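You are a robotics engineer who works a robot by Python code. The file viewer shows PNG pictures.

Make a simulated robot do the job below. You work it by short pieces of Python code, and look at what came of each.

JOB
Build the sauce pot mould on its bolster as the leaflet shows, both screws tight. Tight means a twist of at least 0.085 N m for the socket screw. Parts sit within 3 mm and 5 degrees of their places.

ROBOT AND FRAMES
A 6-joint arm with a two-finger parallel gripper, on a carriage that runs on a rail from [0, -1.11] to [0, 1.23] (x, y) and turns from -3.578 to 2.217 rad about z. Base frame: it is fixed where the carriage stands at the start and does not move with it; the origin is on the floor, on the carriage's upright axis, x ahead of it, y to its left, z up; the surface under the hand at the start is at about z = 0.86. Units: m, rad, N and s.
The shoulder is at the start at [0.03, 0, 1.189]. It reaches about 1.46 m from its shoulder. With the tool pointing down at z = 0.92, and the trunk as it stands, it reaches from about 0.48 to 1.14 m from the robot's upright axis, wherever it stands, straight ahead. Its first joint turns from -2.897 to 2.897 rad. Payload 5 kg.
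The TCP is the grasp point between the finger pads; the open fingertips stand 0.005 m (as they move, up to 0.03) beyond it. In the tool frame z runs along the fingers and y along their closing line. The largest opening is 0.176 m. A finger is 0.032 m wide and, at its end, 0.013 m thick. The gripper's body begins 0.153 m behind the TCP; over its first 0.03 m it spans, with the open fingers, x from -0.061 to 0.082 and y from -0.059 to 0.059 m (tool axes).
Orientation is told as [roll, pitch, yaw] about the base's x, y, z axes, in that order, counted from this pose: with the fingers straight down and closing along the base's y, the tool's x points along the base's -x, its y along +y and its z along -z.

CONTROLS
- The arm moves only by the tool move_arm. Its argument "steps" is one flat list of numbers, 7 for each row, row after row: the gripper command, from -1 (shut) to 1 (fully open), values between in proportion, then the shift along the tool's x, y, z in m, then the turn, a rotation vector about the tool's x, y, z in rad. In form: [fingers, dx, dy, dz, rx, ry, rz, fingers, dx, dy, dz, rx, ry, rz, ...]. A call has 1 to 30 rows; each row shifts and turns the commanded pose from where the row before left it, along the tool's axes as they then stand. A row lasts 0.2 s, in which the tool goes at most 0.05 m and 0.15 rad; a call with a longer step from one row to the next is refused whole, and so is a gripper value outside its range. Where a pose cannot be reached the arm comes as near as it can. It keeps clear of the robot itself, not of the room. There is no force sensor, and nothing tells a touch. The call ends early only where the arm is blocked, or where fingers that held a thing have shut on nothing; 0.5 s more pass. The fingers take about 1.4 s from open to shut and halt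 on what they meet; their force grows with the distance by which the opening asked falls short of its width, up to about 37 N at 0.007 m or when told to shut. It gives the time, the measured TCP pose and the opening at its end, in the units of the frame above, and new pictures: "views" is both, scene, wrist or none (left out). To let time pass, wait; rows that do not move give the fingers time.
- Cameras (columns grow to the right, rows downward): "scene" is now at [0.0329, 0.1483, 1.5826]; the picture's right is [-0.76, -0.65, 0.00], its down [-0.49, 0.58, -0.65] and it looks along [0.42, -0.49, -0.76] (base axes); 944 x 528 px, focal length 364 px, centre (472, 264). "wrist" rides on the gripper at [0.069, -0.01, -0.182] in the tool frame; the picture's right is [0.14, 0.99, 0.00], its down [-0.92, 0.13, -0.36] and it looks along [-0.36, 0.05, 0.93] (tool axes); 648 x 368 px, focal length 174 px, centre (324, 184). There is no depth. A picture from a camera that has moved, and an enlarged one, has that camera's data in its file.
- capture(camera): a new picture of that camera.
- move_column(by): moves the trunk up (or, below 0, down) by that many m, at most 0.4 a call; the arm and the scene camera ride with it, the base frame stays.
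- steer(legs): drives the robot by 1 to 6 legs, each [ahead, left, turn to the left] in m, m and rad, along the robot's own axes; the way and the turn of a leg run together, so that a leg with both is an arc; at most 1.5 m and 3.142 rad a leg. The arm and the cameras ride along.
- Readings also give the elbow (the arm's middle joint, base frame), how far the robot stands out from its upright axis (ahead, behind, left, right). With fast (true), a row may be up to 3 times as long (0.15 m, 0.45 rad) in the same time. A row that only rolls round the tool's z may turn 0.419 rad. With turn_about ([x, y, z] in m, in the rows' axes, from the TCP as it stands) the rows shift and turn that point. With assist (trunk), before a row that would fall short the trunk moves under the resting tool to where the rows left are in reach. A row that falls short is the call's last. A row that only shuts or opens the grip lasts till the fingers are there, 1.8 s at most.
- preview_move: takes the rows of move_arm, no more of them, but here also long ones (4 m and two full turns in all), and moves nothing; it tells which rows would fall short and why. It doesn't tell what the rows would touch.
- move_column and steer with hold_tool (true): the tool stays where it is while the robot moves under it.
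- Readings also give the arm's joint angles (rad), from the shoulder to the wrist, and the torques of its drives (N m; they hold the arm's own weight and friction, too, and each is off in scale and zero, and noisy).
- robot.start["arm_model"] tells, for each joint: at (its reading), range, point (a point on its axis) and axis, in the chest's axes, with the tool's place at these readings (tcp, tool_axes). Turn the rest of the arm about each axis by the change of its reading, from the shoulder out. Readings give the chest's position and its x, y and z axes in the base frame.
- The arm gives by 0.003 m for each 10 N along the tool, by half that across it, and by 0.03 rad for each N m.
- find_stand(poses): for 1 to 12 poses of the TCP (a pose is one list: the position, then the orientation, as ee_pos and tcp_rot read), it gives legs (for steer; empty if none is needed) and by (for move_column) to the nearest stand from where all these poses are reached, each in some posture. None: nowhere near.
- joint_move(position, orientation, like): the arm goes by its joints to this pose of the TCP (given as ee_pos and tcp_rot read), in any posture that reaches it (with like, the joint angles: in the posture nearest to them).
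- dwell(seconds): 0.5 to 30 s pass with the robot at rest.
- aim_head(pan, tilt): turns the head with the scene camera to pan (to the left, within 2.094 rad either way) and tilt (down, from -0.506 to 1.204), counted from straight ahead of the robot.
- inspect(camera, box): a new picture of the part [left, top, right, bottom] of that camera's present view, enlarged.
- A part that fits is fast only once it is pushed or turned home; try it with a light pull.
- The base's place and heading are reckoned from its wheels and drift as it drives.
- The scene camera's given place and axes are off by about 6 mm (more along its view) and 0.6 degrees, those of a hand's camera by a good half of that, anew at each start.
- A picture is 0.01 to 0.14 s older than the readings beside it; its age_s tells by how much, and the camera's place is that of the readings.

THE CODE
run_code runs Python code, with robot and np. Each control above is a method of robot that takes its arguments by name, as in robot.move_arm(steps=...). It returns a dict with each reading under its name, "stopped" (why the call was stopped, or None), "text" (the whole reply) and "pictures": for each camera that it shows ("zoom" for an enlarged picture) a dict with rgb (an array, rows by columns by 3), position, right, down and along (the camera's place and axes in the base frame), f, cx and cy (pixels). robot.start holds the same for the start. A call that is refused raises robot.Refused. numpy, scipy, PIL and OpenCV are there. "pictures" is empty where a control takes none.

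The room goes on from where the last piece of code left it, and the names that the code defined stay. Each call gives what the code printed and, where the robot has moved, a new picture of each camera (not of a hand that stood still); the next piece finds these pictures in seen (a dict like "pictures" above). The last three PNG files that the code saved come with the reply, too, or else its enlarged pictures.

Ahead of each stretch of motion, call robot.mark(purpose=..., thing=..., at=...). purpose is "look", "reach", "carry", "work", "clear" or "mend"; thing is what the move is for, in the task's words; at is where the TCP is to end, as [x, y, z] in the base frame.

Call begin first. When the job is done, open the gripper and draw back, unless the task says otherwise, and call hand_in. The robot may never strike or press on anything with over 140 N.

Request:
begin()

```text
The code runs in /workdir/runs/start0.
t: 0.0
ee_pos: [0.501, -0.3483, 1.1483]
tcp_rot: [0.0, -0.001, -0.001]
width: 0.1761
joint angles: [0.637, 0.298, 0.0, 2.1, 0.0, 0.744, -0.637]
joint torques: [-3.95, -57.89, 0.22, -24.9, -0.59, 0.12, -0.91]
elbow: [0.2178, -0.1375, 1.7958]
trunk travel left (down, up): [-0.156, 0.194]
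robot x, y, heading: [0.0001, -0.0009, -0.001]
stands out: [0.573, 0.247, 1.46, 1.34]
chest position: [-0.0007, 0.0004, 1.1899]
chest axes: [[1.0, 0.0, 0.0], [0.0, 1.0, 0.0], [0.0, 0.0, 1.0]]
head pan, tilt: [-0.862, 0.862]
at 0 s; pictures: scene, wrist
```

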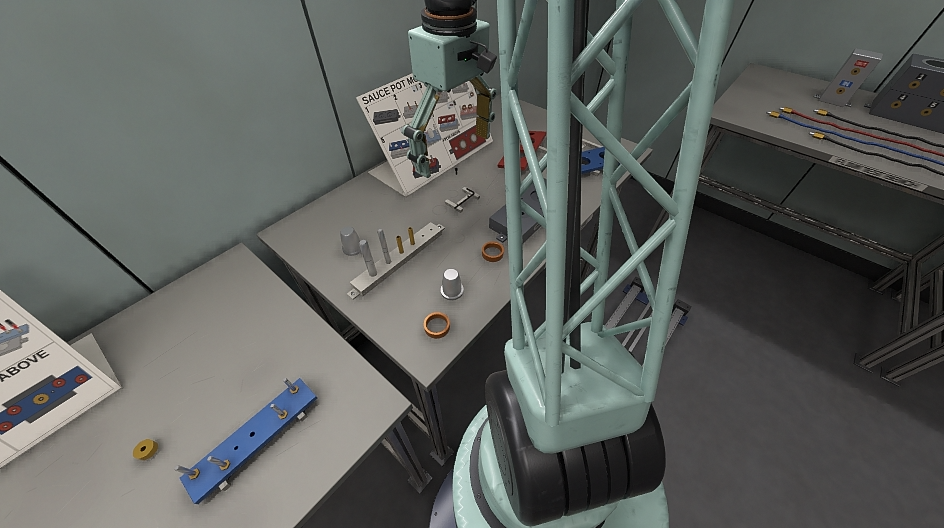

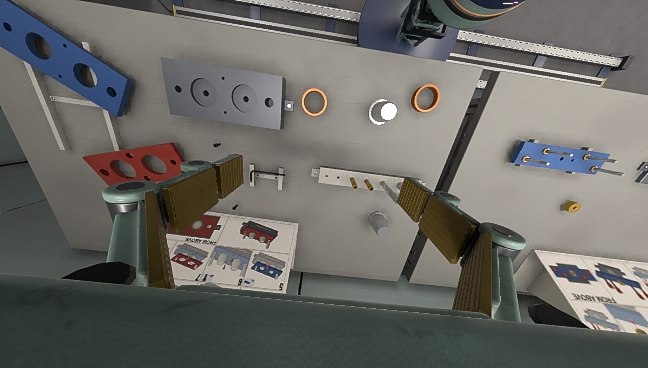

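```python
print(robot.start.keys())
print(robot.start['text'])
print(robot.start['arm_model'])
for k,v in robot.start['pictures'].items():
    print(k,{a:b for a,b in v.items() if a!='rgb'})
r=robot.inspect(camera='scene',box=[340,60,520,200])
r=robot.inspect(camera='wrist',box=[150,195,310,305])
r=robot.inspect(camera='wrist',box=[140,40,320,150])
```

```text
dict_keys(['stopped', 'text', 't', 'ee_pos', 'tcp_rot', 'width', 'joint angles', 'joint torques', 'elbow', 'trunk travel left (down, up)', 'robot x, y, heading', 'stands out', 'chest position', 'chest axes', 'head pan, tilt', 'pictures', 'arm_model'])
t: 0.0
ee_pos: [0.501, -0.3483, 1.1483]
tcp_rot: [0.0, -0.001, -0.001]
width: 0.1761
joint angles: [0.637, 0.298, 0.0, 2.1, 0.0, 0.744, -0.637]
joint torques: [-3.95, -57.89, 0.22, -24.9, -0.59, 0.12, -0.91]
elbow: [0.2178, -0.1375, 1.7958]
trunk travel left (down, up): [-0.156, 0.194]
robot x, y, heading: [0.0001, -0.0009, -0.001]
stands out: [0.573, 0.247, 1.46, 1.34]
chest position: [-0.0007, 0.0004, 1.1899]
chest axes: [[1.0, 0.0, 0.0], [0.0, 1.0, 0.0], [0.0, 0.0, 1.0]]
head pan, tilt: [-0.862, 0.862]
{'at': [0.63722, 0.29845, 0.0, 2.09946, -0.00017, 0.74368, -0.63722], 'range': [[-2.86234, 2.86234], [-1.46608, 2.05949], [0.0, 0.0], [0.03491, 2.56563], [-2.86234, 2.86234], [-2.00713, 2.00713], [-3.00197, 3.00197]], 'point': [[0.03, 0.0, -0.178], [0.03, 0.0, 0.0], [0.0761, -0.0341, 0.1863], [0.2181, -0.1392, 0.6076], [0.3267, -0.2196, 0.5273], [0.5007, -0.3484, 0.2919], [0.5007, -0.3484, 0.2219]], 'axis': [[0.0, 0.0, -1.0], [0.5949, 0.8038, 0.0], [0.0, 0.0, 0.0], [0.5949, 0.8038, 0.0], [0.5442, -0.4028, -0.736], [0.5948, 0.8038, -0.0001], [0.0, -0.0001, -1.0]], 'slides': [False, False, False, False, False, False, False], 'tcp': [0.5007, -0.3484, -0.0411], 'tool_axes':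 [[-1.0, -0.0001, 0.0], [-0.0001, 1.0, -0.0001], [0.0, -0.0001, -1.0]]}
scene {'position': array([0.0329, 0.1483, 1.5826]), 'right': array([-0.7591, -0.651 ,  0.    ]), 'down': array([-0.4945,  0.5767, -0.6503]), 'along': array([ 0.4233, -0.4936, -0.7597]), 'f': 363.9, 'cx': 472.0, 'cy': 264.0, 'age_s': 0.05}
wrist {'position': array([ 0.4331, -0.3588,  1.329 ]), 'right': array([-1.390e-01,  9.903e-01, -1.000e-04]), 'down': array([0.9237, 0.1296, 0.3607]), 'along': array([ 0.3572,  0.05  , -0.9326]), 'f': 174.5, 'cx': 324.0, 'cy': 184.0, 'age_s': 0.048}
at 0 s; pictures: 002_zoom.png, 003_zoom.png, 004_zoom.png
```

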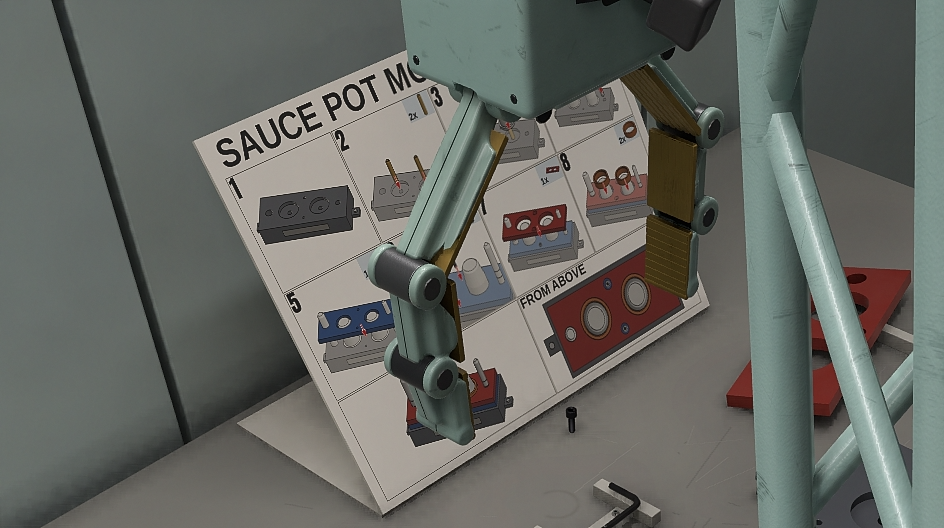

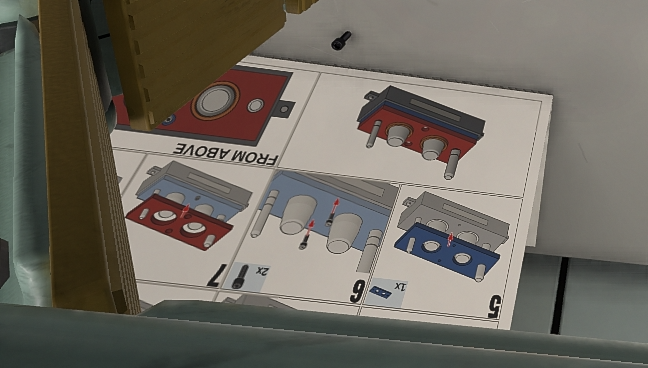

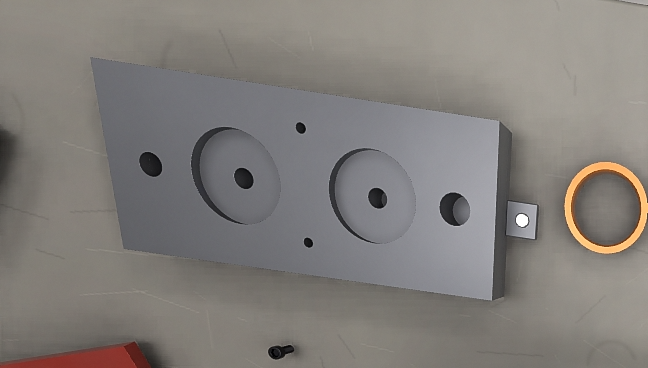

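```python
from PIL import Image
import os
print(os.getcwd(), os.listdir('.'))
def zoom(cam,box,name=None):
    r=robot.inspect(camera=cam,box=box)
    p=r['pictures']['zoom']
    if name: Image.fromarray(p['rgb']).save(name)
    return p
p=zoom('scene',[355,75,445,135],'a.png')
print({a:b for a,b in p.items() if a!='rgb'},p['rgb'].shape)
p=zoom('scene',[420,75,510,135],'b.png')
p=zoom('scene',[330,200,490,300],'c.png')
```

```text
/workdir/runs/start0 ['now.json', '.link', '.new', '.mark', '.shown', 'printed.txt', 'pics']
{'position': array([0.0329, 0.1483, 1.5826]), 'right': array([-0.7591, -0.651 ,  0.    ]), 'down': array([-0.4945,  0.5767, -0.6503]), 'along': array([ 0.4233, -0.4936, -0.7597]), 'f': 3202.4, 'cx': 1105.6, 'cy': 1663.2, 'age_s': 0.05} (528, 944, 3)
at 0 s; pictures: a.png, b.png, c.png
```

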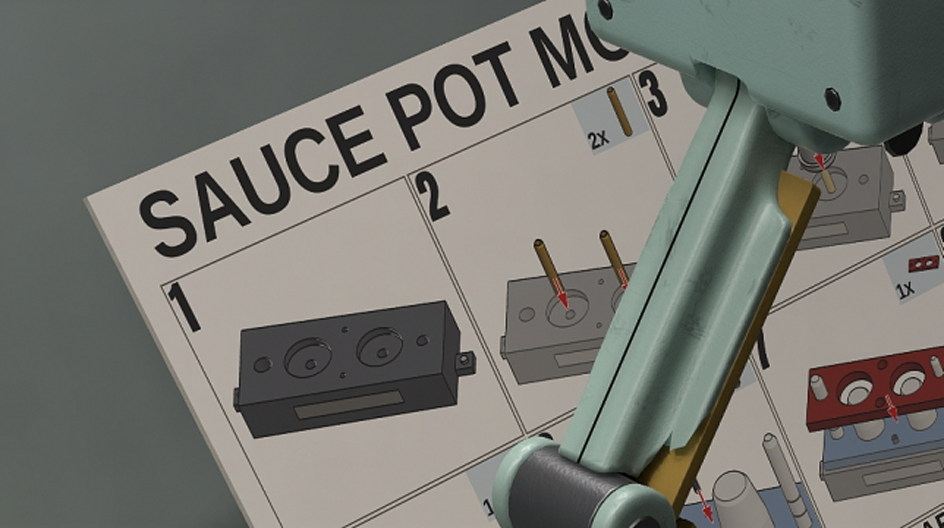

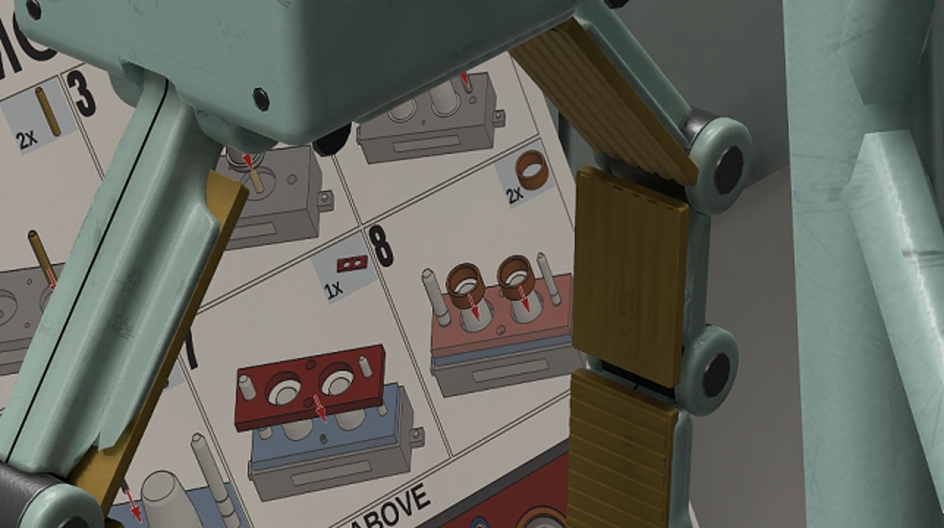

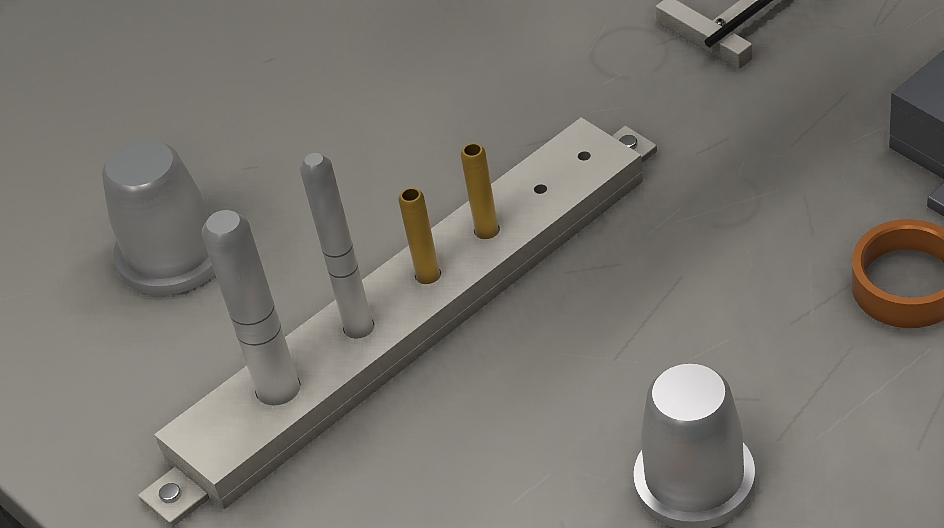

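```python
p=zoom('wrist',[0,0,200,200],'a.png')
p=zoom('wrist',[195,130,320,220],'b.png')
p=zoom('wrist',[290,70,460,240],'c.png')
```

```text
at 0 s; pictures: a.png, b.png, c.png
```

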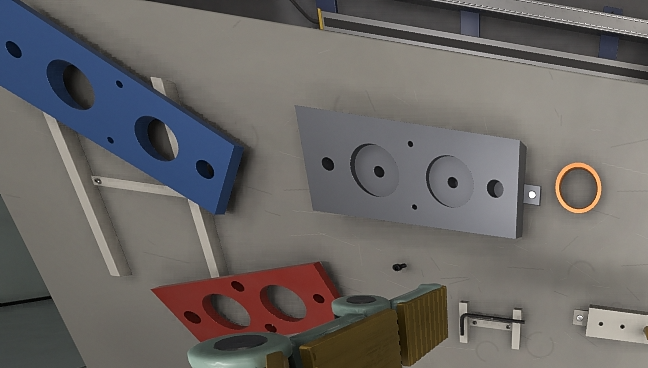

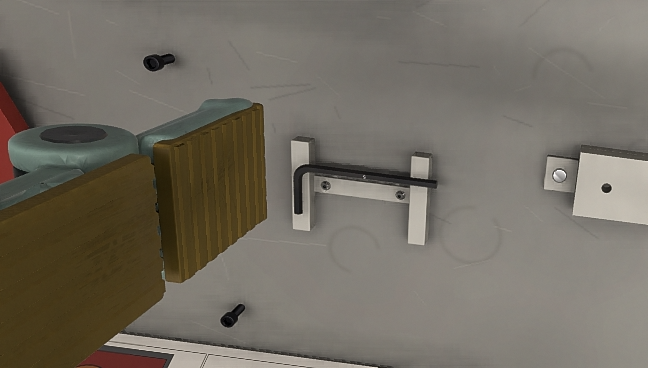

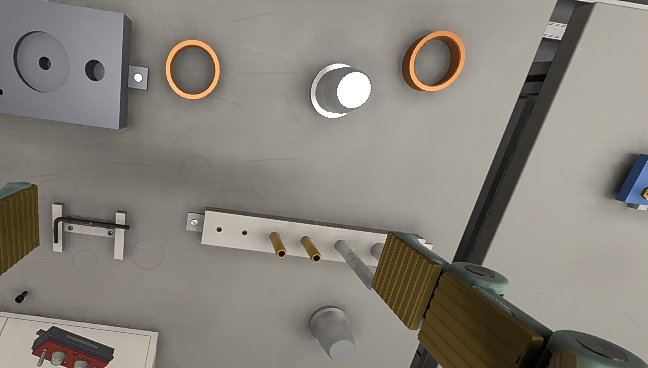

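```python
import time, cv2, pickle
from scipy.spatial.transform import Rotation as Rot
print(open('now.json').read()[:600])
SZ={'scene':(944,528),'wrist':(648,368)}
t0=time.time()
r=robot.inspect(camera='wrist',box=[0,0,108,368/6])
p=r['pictures']['zoom']
print(time.time()-t0,{a:b for a,b in p.items() if a!='rgb'},p['rgb'].shape)
print(r['text'])
r=robot.inspect(camera='wrist',box=[108,60,216,120])
p=r['pictures']['zoom']
print(time.time()-t0,{a:b for a,b in p.items() if a!='rgb'},p['rgb'].shape)
r=robot.capture(camera='wrist')
print(r['text'], r.keys())
print([m for m in dir(robot) if not m.startswith('_')])
```

```text
{"scene": "pics/001_scene", "wrist": "pics/001_wrist"}
0.6545839309692383 {'position': array([ 0.4331, -0.3588,  1.329 ]), 'right': array([-1.390e-01,  9.903e-01, -1.000e-04]), 'down': array([0.9237, 0.1296, 0.3607]), 'along': array([ 0.3572,  0.05  , -0.9326]), 'f': 1047.0, 'cx': 1944.0, 'cy': 1104.0, 'age_s': 0.048} (368, 648, 3)
6.00 times; it has an f, cx and cy of its own
1.1029324531555176 {'position': array([ 0.4331, -0.3588,  1.329 ]), 'right': array([-1.390e-01,  9.903e-01, -1.000e-04]), 'down': array([0.9237, 0.1296, 0.3607]), 'along': array([ 0.3572,  0.05  , -0.9326]), 'f': 1047.0, 'cx': 1296.0, 'cy': 748.0, 'age_s': 0.048} (368, 648, 3)
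taken dict_keys(['stopped', 'text', 'taken', 'pictures'])
['Refused', 'start']
at 0 s; pictures: 011_zoom.png, 012_zoom.png
```

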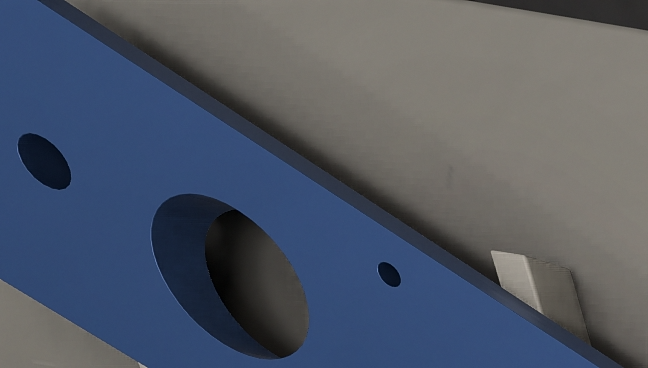

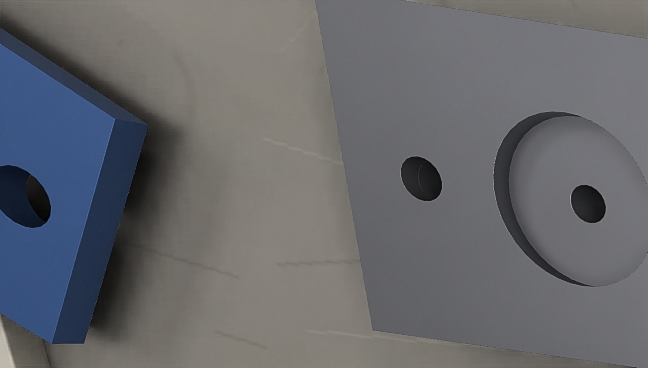

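```python
lib = r'''
import numpy as np, time, cv2, pickle, os
from PIL import Image
from scipy.spatial.transform import Rotation as Rot
from scipy.optimize import least_squares
from scipy import ndimage as ndi
np.set_printoptions(precision=4,suppress=True,linewidth=160)
SZ={'scene':(944,528),'wrist':(648,368)}
R0=np.diag([-1.,1.,-1.])
def rpy2R(rpy): return Rot.from_euler('xyz',rpy).as_matrix()@R0
def R2rpy(R): return Rot.from_matrix(R@R0.T).as_euler('xyz')
def rv(v): return Rot.from_rotvec(v).as_matrix()
def Rz(a): return rv([0,0,a])
def unit(v): v=np.array(v,float); return v/np.linalg.norm(v)
def mosaic(cam,name,box=None):
    """6x mosaic of the box (native px) of the camera; kept in V[name]"""
    W,H=SZ[cam]
    if box is None: box=[0,0,W,H]
    box=[max(0,box[0]),max(0,box[1]),min(W,box[2]),min(H,box[3])]
    if name in V and V[name]['t']==ST['t'] and V[name]['cam']==cam: img=V[name]['img']
    else: img=np.zeros((H*6,W*6,3),np.uint8)
    w,h=W/6,H/6
    nx=int(np.ceil((box[2]-box[0])/w-1e-6)); ny=int(np.ceil((box[3]-box[1])/h-1e-6))
    x0=int(round(np.clip((box[0]+box[2])/2-nx*w/2,0,W-nx*w)*6)); y0=int(round(np.clip((box[1]+box[3])/2-ny*h/2,0,H-ny*h)*6))
    for j in range(ny):
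        for i in range(nx):
            X=x0+i*W; Y=y0+j*H
            p=robot.inspect(camera=cam,box=[X/6,Y/6,min(W,(X+W)/6),min(H,(Y+H)/6)])['pictures']['zoom']
            ox=W*3-p['cx']; oy=H*3-p['cy']
            if abs(ox-X)>0.11 or abs(oy-Y)>0.11: print('offset',ox,X,oy,Y)
            img[Y:Y+H,X:X+W]=p['rgb']
    Rc=np.array([p['right'],p['down'],p['along']]).T
    u,s,vt=np.linalg.svd(Rc); Rc=u@vt
    V[name]=dict(img=img,cam=cam,p0=np.array(p['position']),R0=Rc,p=np.array(p['position']),R=Rc.copy(),f=p['f'],cx=W*3,cy=H*3,t=ST['t'],st={k:v for k,v in ST.items() if k not in('pictures','text')})
    if cam=='wrist' and 'recal' in globals(): recal(V[name])
    return V[name]
def gv(v): return V[v] if isinstance(v,str) else v
# pixel coordinates are continuous: pixel i covers [i,i+1]
def proj(v,P):
    v=gv(v); q=(np.asarray(P,float)-v['p'])@v['R']
    return np.stack([v['cx']+v['f']*q[...,0]/q[...,2],v['cy']+v['f']*q[...,1]/q[...,2]],-1)
def ray(v,uv):
    v=gv(v); uv=np.asarray(uv,float)
    d=np.stack([(uv[...,0]-v['cx'])/v['f'],(uv[...,1]-v['cy'])/v['f'],np.ones(uv.shape[:-1])],-1)@v['R'].T
    return d/np.linalg.norm(d,axis=-1,keepdims=True)
def onz(v,uv,z):
    v=gv(v); d=ray(v,uv); return v['p']+d*((z-v['p'][2])/d[...,2])[...,None]
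def tri(obs):
    A=np.zeros((3,3)); b=np.zeros(3)
    for v,uv in obs:
        d=ray(v,uv); M=np.eye(3)-np.outer(d,d); A+=M; b+=M@gv(v)['p']
    P=np.linalg.solve(A,b)
    return P,[float(np.linalg.norm(np.cross(P-gv(v)['p'],ray(v,uv)))) for v,uv in obs]
def crop(v,box,name,s=None,gamma=1.0,curves=None,pts=None,ticks=True):
    v=gv(v); H,W=v['img'].shape[:2]
    x0,y0,x1,y1=[int(round(b)) for b in box]; x0=max(x0,0);y0=max(y0,0);x1=min(x1,W);y1=min(y1,H)
    if s is None: s=min(1000/(x1-x0),700/(y1-y0))
    im=v['img'][y0:y1,x0:x1]
    im=cv2.resize(im,None,fx=s,fy=s,interpolation=cv2.INTER_CUBIC if s>1 else cv2.INTER_AREA)
    if gamma!=1: im=(255*(im/255.)**gamma).astype(np.uint8)
    im=np.ascontiguousarray(im)
    if ticks:
        st=[k for k in (10,20,50,100,200,500,1000) if k*s>=70][0]
        for x in range((x0//st+1)*st,x1,st):
            X=int((x-x0)*s); cv2.line(im,(X,0),(X,8),(255,255,0),1); cv2.putText(im,str(x),(X-15,20),0,0.4,(255,255,0),1)
        for y in range((y0//st+1)*st,y1,st):
            Y=int((y-y0)*s); cv2.line(im,(0,Y),(8,Y),(255,255,0),1); cv2.putText(im,str(y),(10,Y+4),0,0.4,(255,255,0),1)
    for C in (curves or []):
        q=((proj(v,C)-[x0,y0])*s-0.5)*16
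        cv2.polylines(im,[q.round().astype(np.int32)],False,(0,255,0),1,cv2.LINE_AA,4)
    if pts is not None:
        for q in pts:
            q=((np.array(q)-[x0,y0])*s-0.5)*16; cv2.circle(im,(int(q[0]),int(q[1])),20,(255,0,255),-1,cv2.LINE_AA,4)
    if name: Image.fromarray(im).save(name)
    return im
def ortho(v,xr,yr,z,res,name=None,gamma=1.0,curves=None):
    """plan view on the plane z: picture right = +y, down = +x"""
    v=gv(v)
    ys=np.arange(yr[0]+res/2,yr[1],res); xs=np.arange(xr[0]+res/2,xr[1],res)
    Y,X=np.meshgrid(ys,xs); q=proj(v,np.stack([X,Y,np.full_like(X,z)],-1)).astype(np.float32)-0.5
    im=cv2.remap(v['img'],q[...,0],q[...,1],cv2.INTER_CUBIC)
    if gamma!=1: im=(255*(im/255.)**gamma).astype(np.uint8)
    if name:
        im=np.ascontiguousarray(im)
        st=[k for k in (0.002,0.005,0.01,0.02,0.05,0.1,0.2) if k/res>=60][0]
        for y in np.arange(np.ceil(yr[0]/st)*st,yr[1],st):
            c=int((y-yr[0])/res); cv2.line(im,(c,0),(c,8),(255,255,0),1); cv2.putText(im,'%.3f'%y,(c-22,20),0,0.4,(255,255,0),1)
        for x in np.arange(np.ceil(xr[0]/st)*st,xr[1],st):
            c=int((x-xr[0])/res); cv2.line(im,(0,c),(8,c),(255,255,0),1); cv2.putText(im,'%.3f'%x,(10,c+4),0,0.4,(255,255,0),1)
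        for C in (curves or []):
            C=onz(v,proj(v,C),z)
            q=(np.stack([(C[:,1]-yr[0])/res,(C[:,0]-xr[0])/res],-1)-0.5)*16
            cv2.polylines(im,[q.round().astype(np.int32)],False,(0,255,0),1,cv2.LINE_AA,4)
        Image.fromarray(im).save(name)
    return im
'''
open('lib1.py','w').write(lib)
V={}; ST=dict(robot.start)
exec(lib)
t0=time.time()
mosaic('wrist','w0',[0,0,540,306])
mosaic('scene','s0',[300,60,660,400])
print(time.time()-t0)
ortho('w0',[0.25,0.95],[-1.25,0.0],0.86,0.001,'a.png')
crop('s0',[1900,400,3900,2200],'b.png',s=0.55)
```

```text
offset 2.099999999999909 0 368.6 368
offset 649.0999999999999 648 368.6 368
offset 1296.4 1296 368.6 368
offset 1943.6 1944 368.6 368
offset 2590.9 2592 368.6 368
offset 2.099999999999909 0 1471.4 1472
offset 649.0999999999999 648 1471.4 1472
offset 1296.4 1296 1471.4 1472
offset 1943.6 1944 1471.4 1472
offset 2590.9 2592 1471.4 1472
offset 2408.0 2408 324.4000000000001 324
offset 2408.0 2408 852.2 852
offset 2408.0 2408 1907.8 1908
20.38431692123413
at 0 s; pictures: a.png, b.png
```

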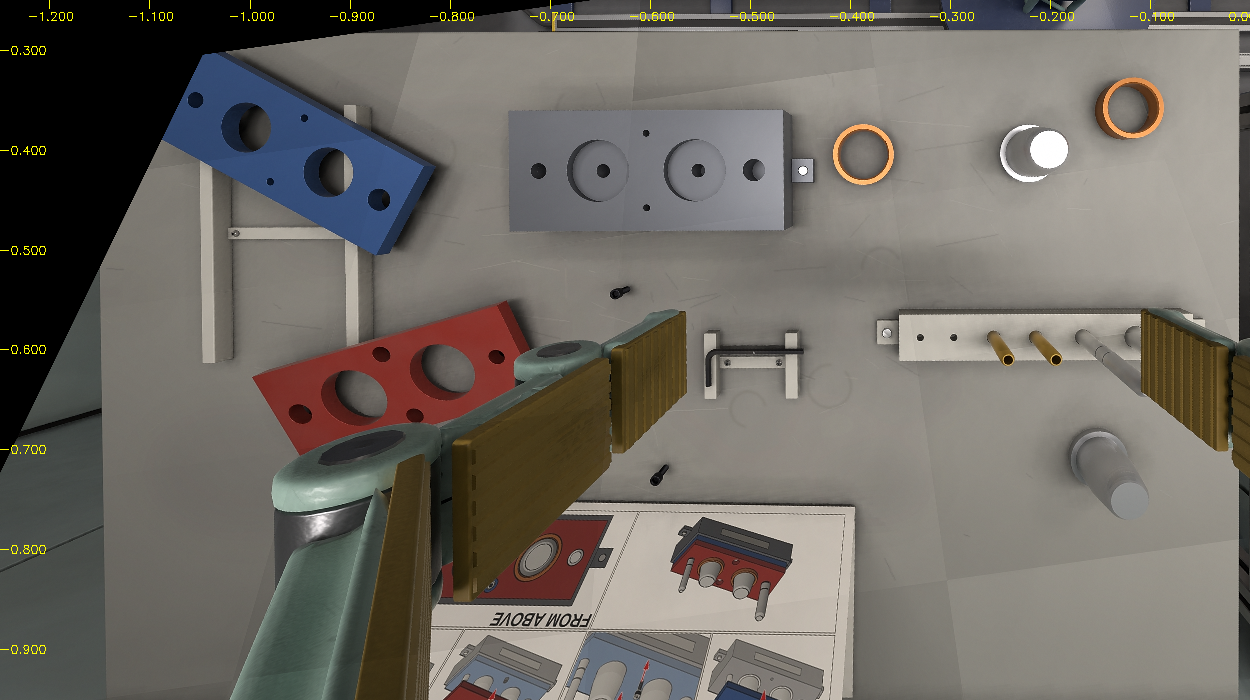

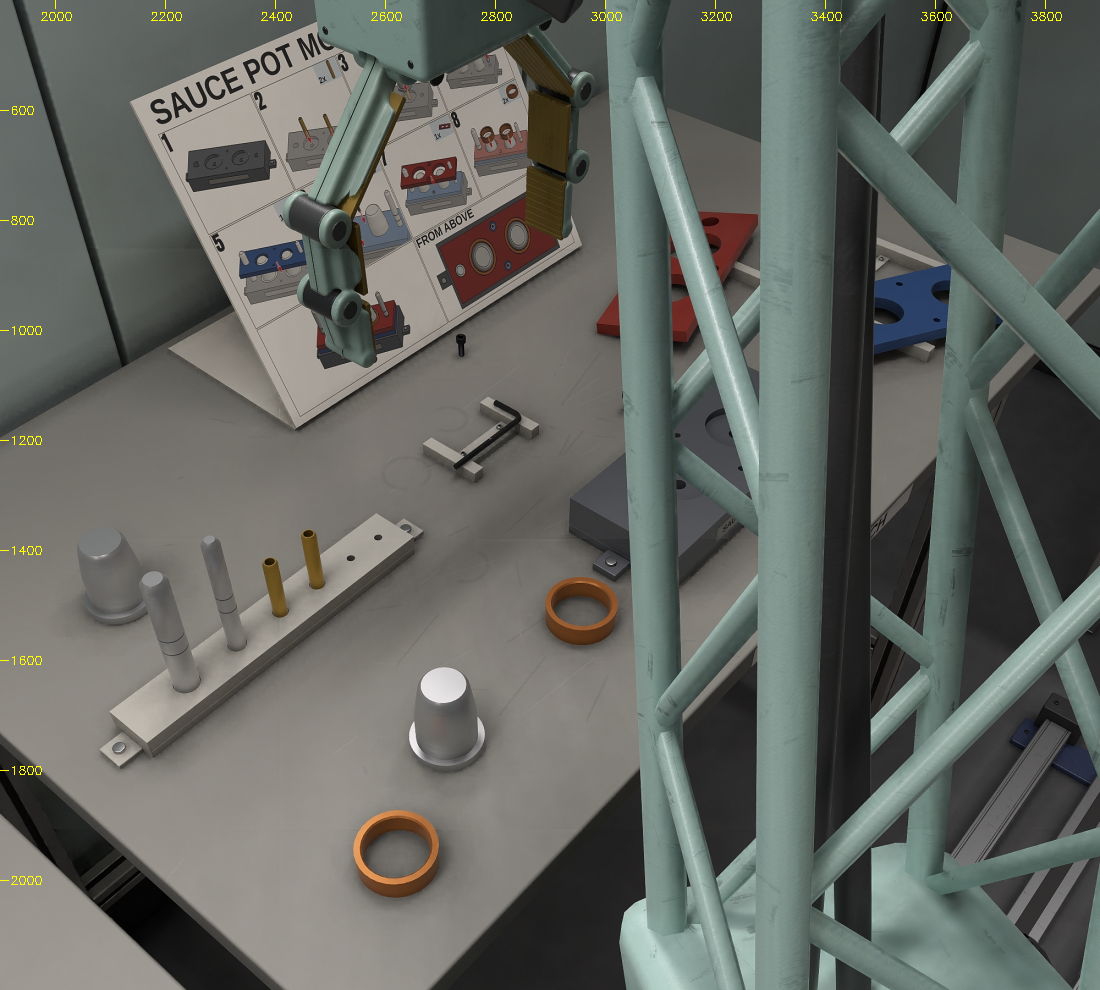

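```python
lib2=r'''
def mosaic(cam,name,box=None):
    W,H=SZ[cam]
    if box is None: box=[0,0,W,H]
    box=[max(0,box[0]),max(0,box[1]),min(W,box[2]),min(H,box[3])]
    if name in V and V[name]['t']==ST['t'] and V[name]['cam']==cam: img=V[name]['img']
    else: img=np.zeros((H*6,W*6,3),np.uint8)
    w,h=(108,60) if cam=='wrist' else (156,88)
    nx=int(np.clip(np.ceil((box[2]-box[0])/w-1e-6),1,6)); ny=int(np.clip(np.ceil((box[3]-box[1])/h-1e-6),1,6))
    mx,my=(0,1) if cam=='wrist' else (1,0)
    x0=int(round(np.clip((box[0]+box[2])/2-nx*w/2,mx,W-mx-nx*w))); y0=int(round(np.clip((box[1]+box[3])/2-ny*h/2,my,H-my-ny*h)))
    for j in range(ny):
        for i in range(nx):
            X=x0+i*w; Y=y0+j*h
            p=robot.inspect(camera=cam,box=[X,Y,X+w,Y+h])['pictures']['zoom']
            ox=W*3-p['cx']; oy=H*3-p['cy']
            if abs(ox-round(ox))>0.01 or abs(oy-round(oy))>0.01: print('offset',ox,oy,p['f'])
            ox=int(round(ox)); oy=int(round(oy))
            img[oy:oy+H,ox:ox+W]=p['rgb']
    Rc=np.array([p['right'],p['down'],p['along']]).T
    u,s,vt=np.linalg.svd(Rc); Rc=u@vt
    V[name]=dict(img=img,cam=cam,p0=np.array(p['position']),R0=Rc,p=np.array(p['position']),R=Rc.copy(),f=p['f'],f0=p['f'],cx=W*3,cy=H*3,t=ST['t'],st={k:v for k,v in ST.items() if k not in('pictures','text')})
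    if 'recal' in globals(): recal(V[name])
    return V[name]
def shot(cam,name,pts,margin=6):
    """mosaic round the given world points"""
    p=robot.capture(camera=cam)['pictures'][cam]
    v=dict(p=p['position'],R=np.array([p['right'],p['down'],p['along']]).T,f=p['f'],cx=p['cx'],cy=p['cy'])
    q=proj(v,np.atleast_2d(pts)); lo=q.min(0)-margin; hi=q.max(0)+margin
    return mosaic(cam,name,[lo[0],lo[1],hi[0],hi[1]])
def around(v,P,name,half=(100,70),**k):
    q=proj(v,P); return crop(v,[q[0]-half[0],q[1]-half[1],q[0]+half[0],q[1]+half[1]],name,**k)
def tile(ims,name,ncol=2):
    h=max(i.shape[0] for i in ims); w=max(i.shape[1] for i in ims); nr=(len(ims)+ncol-1)//ncol
    out=np.zeros((h*nr,w*ncol,3),np.uint8)
    for k,i in enumerate(ims): out[(k//ncol)*h:(k//ncol)*h+i.shape[0],(k%ncol)*w:(k%ncol)*w+i.shape[1]]=i
    Image.fromarray(out).save(name)
def circ(c,r,n=(0,0,1),N=73,a0=0,a1=2*np.pi):
    n=unit(n); u=unit(np.array([1.,0,0])-n*n[0]) if abs(n[0])<0.9 else unit(np.array([0,1.,0])-n*n[1]); w=np.cross(n,u); a=np.linspace(a0,a1,N)
    return np.array(c)+r*(np.cos(a)[:,None]*u+np.sin(a)[:,None]*w)
def sample(v,q):
    v=gv(v); q=(np.asarray(q)-0.5)
    x0=int(max(0,np.floor(q[...,0].min())-4)); y0=int(max(0,np.floor(q[...,1].min())-4)); x1=int(q[...,0].max())+6; y1=int(q[...,1].max())+6
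    sub=v['img'][y0:y1,x0:x1].astype(np.float32)
    return np.stack([ndi.map_coordinates(sub[...,c],[q[...,1]-y0,q[...,0]-x0],order=1,mode='nearest') for c in range(3)],-1)
def edges(v,q,nrm,w=4,thr=3,tw=1):
    """strongest edge along the normals; returns points, strength"""
    t=np.arange(-w-2,w+2.01,0.25); tg=np.stack([-nrm[:,1],nrm[:,0]],-1)
    S=sum(sample(v,q[:,None]+t[None,:,None]*nrm[:,None]+k*tg[:,None]) for k in range(-tw,tw+1))/(2*tw+1)
    G=np.linalg.norm(ndi.gaussian_filter1d(S,2.8,axis=1,order=1,mode='nearest'),axis=-1)*4/1.73
    i=G[:,8:-8].argmax(1)+8; k=np.arange(len(q)); a,b,c=G[k,i-1],G[k,i],G[k,i+1]
    ok=(b>=a)&(b>=c)&(b>thr)
    d=t[i]+0.25*np.clip(0.5*(a-c)/(a-2*b+c-1e-9),-1,1)
    return q+d[:,None]*nrm,ok
def curve_edges(v,C,w=4,thr=3):
    q=proj(v,C); tg=np.gradient(q,axis=0); tg/=np.linalg.norm(tg,axis=1,keepdims=True)
    return edges(v,q,np.stack([tg[:,1],-tg[:,0]],-1),w,thr)
def onplane(v,uv,c,n):
    v=gv(v); d=ray(v,uv); n=np.array(n,float); return v['p']+d*(((np.array(c)-v['p'])@n)/(d@n))[...,None]
def fitcirc(v,c,r,n=(0,0,1),ws=(8,4,2),a0=0,a1=2*np.pi,thr=3,fixr=False):
    """fit a circle in the plane through c; returns centre, radius, rms(px), count, edge pixels"""
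    c=np.array(c,float); n=unit(n); u=unit(np.array([1.,0,0])-n*n[0]) if abs(n[0])<0.9 else unit(np.array([0,1.,0])-n*n[1]); w_=np.cross(n,u)
    mpp=((c-gv(v)['p'])@gv(v)['R'][:,2])/gv(v)['f']
    for w in ws:
        e,ok=curve_edges(v,circ(c,r,n,a0=a0,a1=a1),w,thr); e=e[ok]
        P=onplane(v,e,c,n)-c; xy=np.stack([P@u,P@w_],-1)/mpp
        s=least_squares(lambda x:np.linalg.norm(xy-x[:2],axis=1)-(r/mpp if fixr else x[2]),[0,0,r/mpp],loss='soft_l1',f_scale=1.0)
        s=least_squares(lambda x:np.linalg.norm(xy-x[:2],axis=1)-(r/mpp if fixr else x[2]),s.x,loss='cauchy',f_scale=0.4)
        c=c+(s.x[0]*u+s.x[1]*w_)*mpp; r=r if fixr else s.x[2]*mpp
    g=abs(s.fun)<0.8
    return c,r,float(np.sqrt(np.mean(s.fun[g]**2))),int(g.sum()),e[g]
'''
open('lib2.py','w').write(lib2); exec(lib2)
V={}
mosaic('wrist','w0',[0,0,540,300])
mosaic('scene','s0',[310,60,622,400])
crop('w0',[0,0,1200,1200],'a.png',s=0.9)
crop('w0',[1400,900,1800,1200],'b.png',s=2.5)
crop('s0',[2620,980,2920,1300],'c.png',s=3)
```

```text
at 0 s; pictures: a.png, b.png, c.png
```

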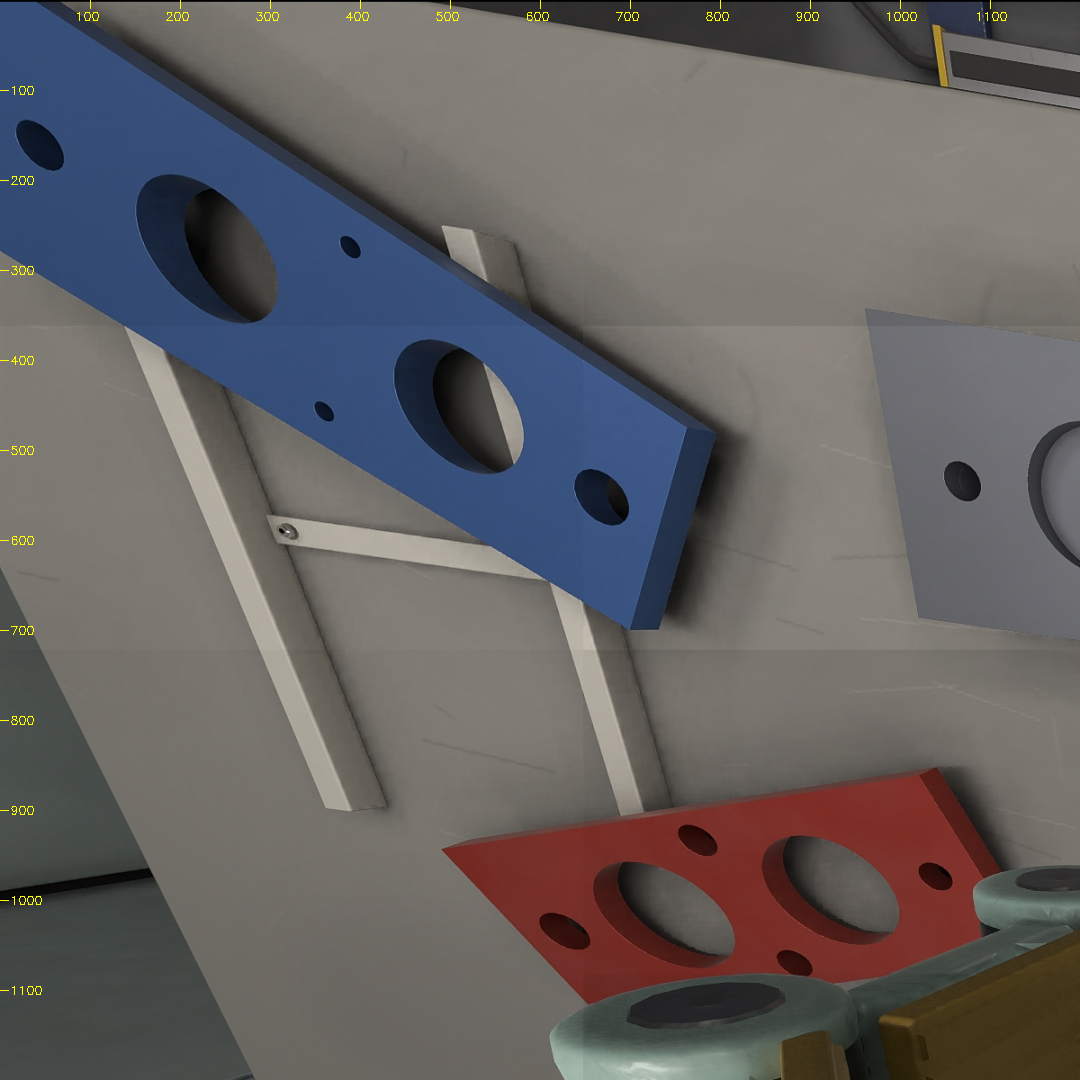

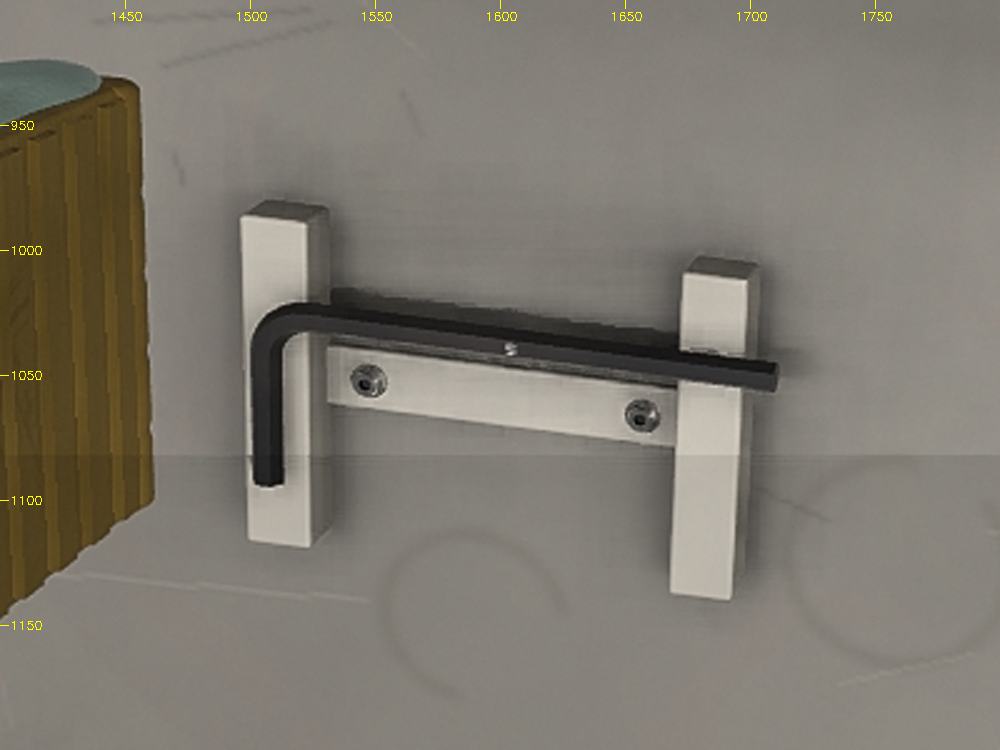

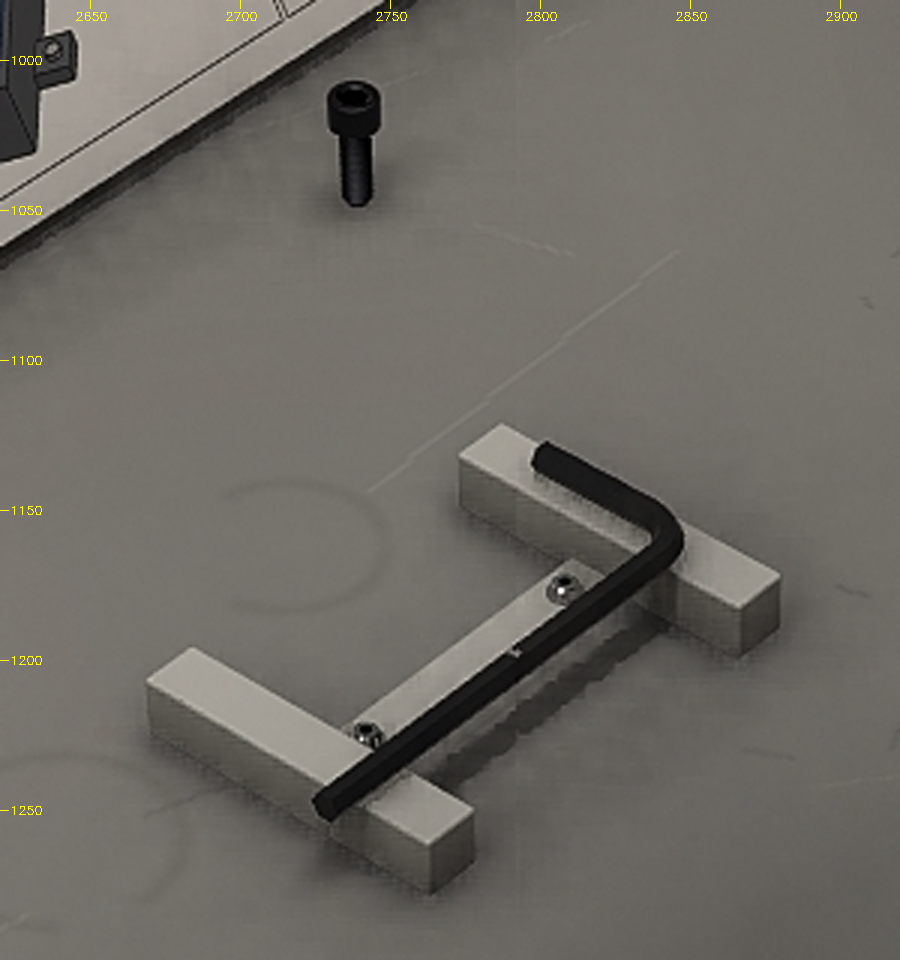

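```python
crop('w0',[1840,960,2480,1460],'a.png',s=1.8)
crop('s0',[2030,1300,2700,1820],'b.png',s=1.8)
crop('w0',[940,320,2000,820],'c.png',s=1.2)
```

```text
at 0 s; pictures: a.png, b.png, c.png
```

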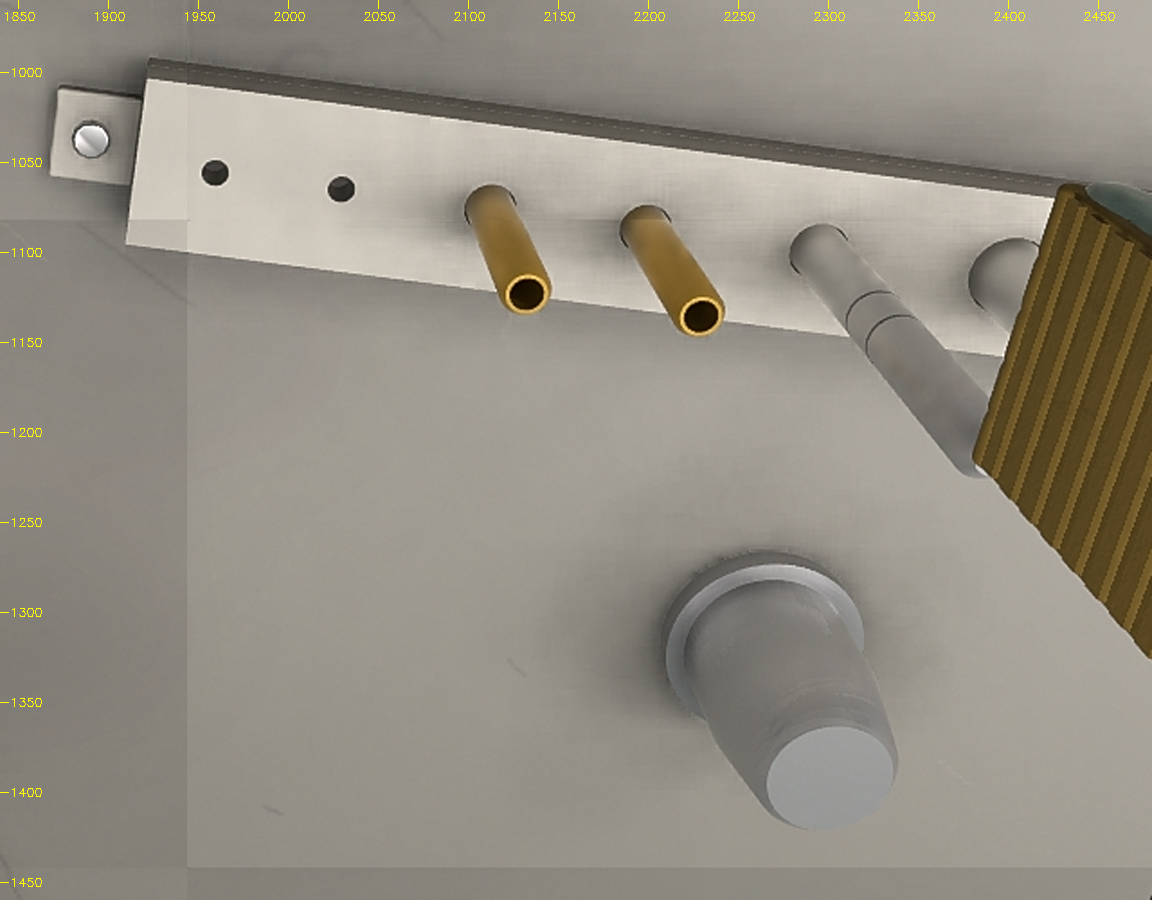

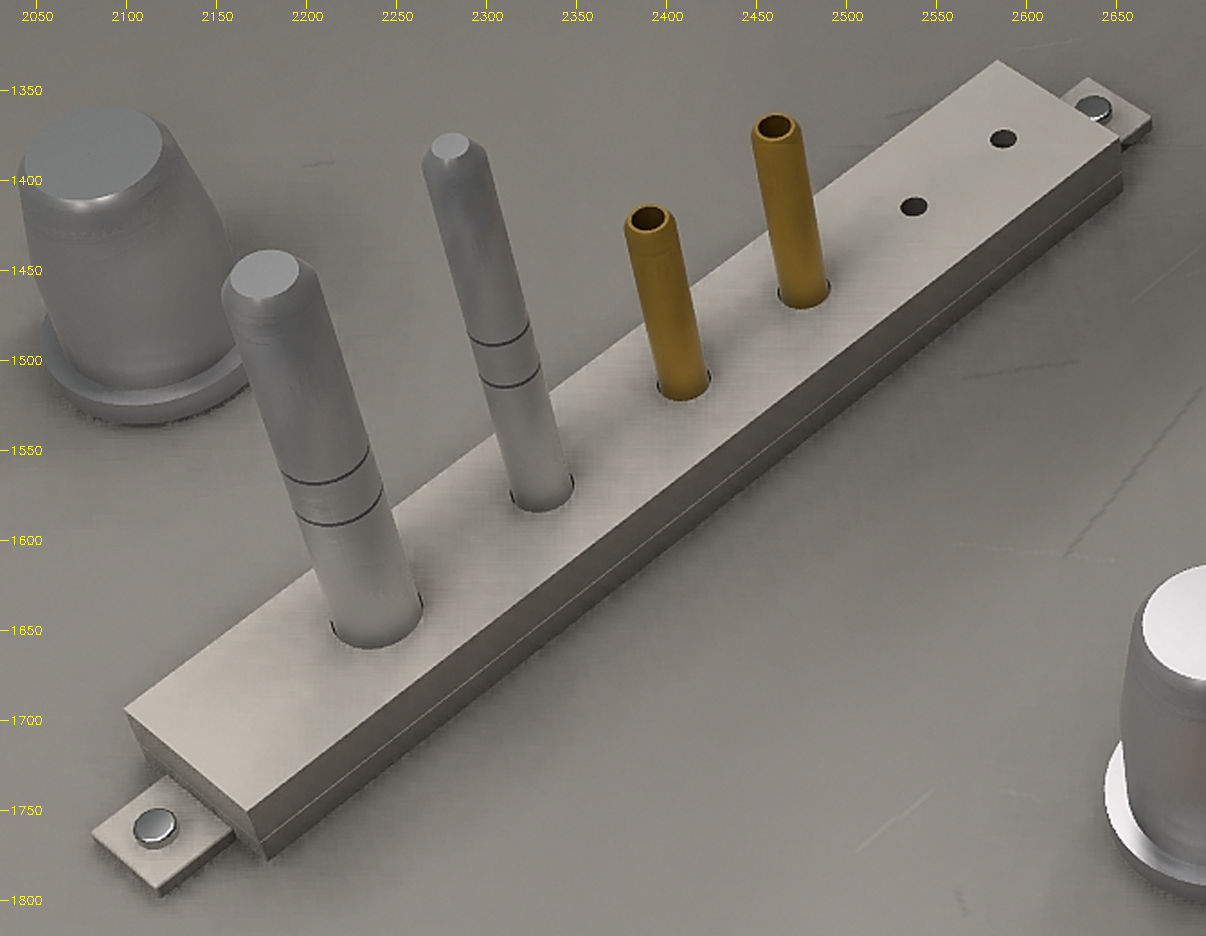

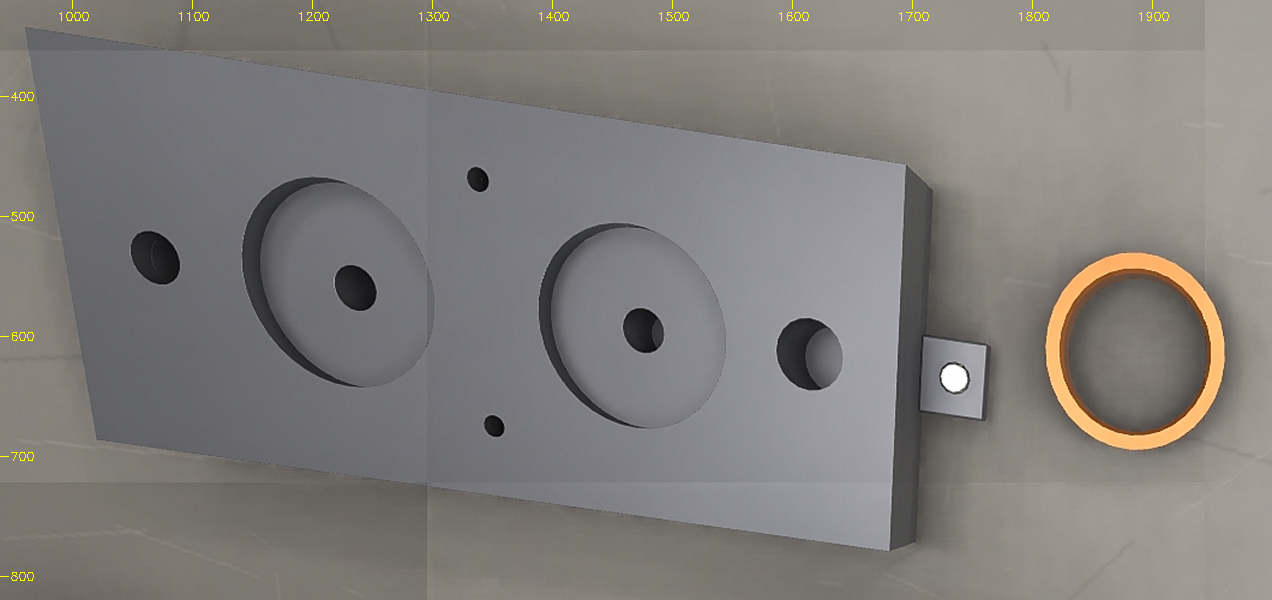

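```python
A=lambda x,y:(1840+x/1.8,960+y/1.8); B=lambda x,y:(2030+x/1.8,1300+y/1.8); C=lambda x,y:(940+x/1.2,320+y/1.2)
S=lambda x,y:(1900+x/0.55,400+y/0.55)
KW=lambda x,y:(1400+x/2.5,900+y/2.5); KS=lambda x,y:(2620+x/3,980+y/3)
pairs={'rh1':(A(215,173),B(1003,139)),'rh2':(A(341,189),B(914,207)),'tube1':(A(527,293),B(774,127)),'tube2':(A(701,316),B(648,218)),
'rbolt':(A(91,141),B(1094,107)),'core2':(A(830,778),B(93,152)),'rc1':(A(147,79),B(1120,139)),'rc2':(A(126,244),B(997,60)),
'bbolt':(C(954,378),S(611,562)),'bcorner':(C(890,550),S(570,498)),'ring1':(C(1135,351),S(582,603)),'core1':((387*6+3,112*6),S(444,685)),
'key_dot':(KW(510,348),KS(515,651)),'kb1':(KW(367,383),KS(563,588)),'kb2':(KW(641,418),KS(367,733)),'kc':(KW(670,592),KS(192,647)),'kc_bot':(KW(760,262),KS(430,893))}
P0={}
for k,(a,b) in pairs.items():
    P,e=tri([('w0',a),('s0',b)]); P0[k]=P; print(k,P,np.round(e,4))
zb=P0['bcorner'][2]
for k,q,r,z in [('pilS',C(155,257),0.007,zb),('pilL',C(810,354),0.010,zb),('pk1',C(338,282),0.028,zb),('pk2',C(633,325),0.028,zb),('sh1',C(478,179),0.0033,zb),('sh2',C(494,426),0.0033,zb),('th1',C(355,287),0.006,zb-0.01),('th2',C(643,330),0.006,zb-0.01)]:
    c,r,rms,n,e=fitcirc('w0',onz('w0',q,z),r); print(k,c,round(2*r,5),round(rms,2),n); P0[k]=c
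for q in [C(26,28),C(905,164),C(890,550),C(97,439)]: print(onz('w0',q,zb))
```

```text
rh1 [ 0.584  -0.3289  0.8837] [0.0045 0.0045]
rh2 [ 0.5839 -0.2971  0.8834] [0.0045 0.0045]
tube1 [ 0.5844 -0.259   0.9381] [0.0043 0.0043]
tube2 [ 0.5842 -0.2192  0.9383] [0.0041 0.0041]
rbolt [ 0.5835 -0.3606  0.8726] [0.0045 0.0045]
core2 [ 0.7087 -0.153   0.9285] [0.004 0.004]
rc1 [ 0.5622 -0.3488  0.8832] [0.0044 0.0044]
rc2 [ 0.6058 -0.3485  0.8838] [0.0045 0.0045]
bbolt [ 0.4246 -0.4406  0.8767] [0.0047 0.0047]
bcorner [ 0.4788 -0.452   0.9074] [0.0046 0.0046]
ring1 [ 0.4091 -0.3821  0.8853] [0.0048 0.0048]
core1 [ 0.4092 -0.2239  0.9289] [0.0046 0.0046]
key_dot [ 0.5976 -0.4864  0.8844] [0.0046 0.0046]
kb1 [ 0.6127 -0.5159  0.8717] [0.0047 0.0047]
kb2 [ 0.6128 -0.4661  0.8712] [0.0046 0.0046]
kc [ 0.6449 -0.4582  0.8768] [0.0046 0.0046]
kc_bot [ 0.581  -0.4464  0.8678] [0.0048 0.0048]
pilS [ 0.4224 -0.6755  0.9074] 0.01401 0.1 73
pilL [ 0.4216 -0.4821  0.9074] 0.02 0.12 73
pk1 [ 0.4221 -0.6221  0.9074] 0.05601 0.19 73
pk2 [ 0.4218 -0.5353  0.9074] 0.0561 0.19 73
sh1 [ 0.3884 -0.5791  0.9074] 0.00618 0.06 73
sh2 [ 0.4555 -0.5786  0.9074] 0.00614 0.07 73
th1 [ 0.4221 -0.6234  0.8974] 0.01244 0.1 73
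th2 [ 0.4217 -0.5362  0.8974] 0.01251 0.07 73
[ 0.3683 -0.7023  0.9074]
[ 0.3672 -0.456   0.9074]
[ 0.4754 -0.455   0.9074]
[ 0.4765 -0.7014  0.9074]
at 0 s; pictures: none, as the robot has not moved
```

```python
crop('w0',[560,860,1560,1800],'a.png',s=1.1,gamma=0.7)
crop('w0',[2300,1000,3240,1800],'b.png',s=1.2,gamma=0.7)
crop('s0',[2380,380,3020,1100],'c.png',s=1.5,gamma=0.8)
```

```text
at 0 s; pictures: a.png, b.png, c.png
```

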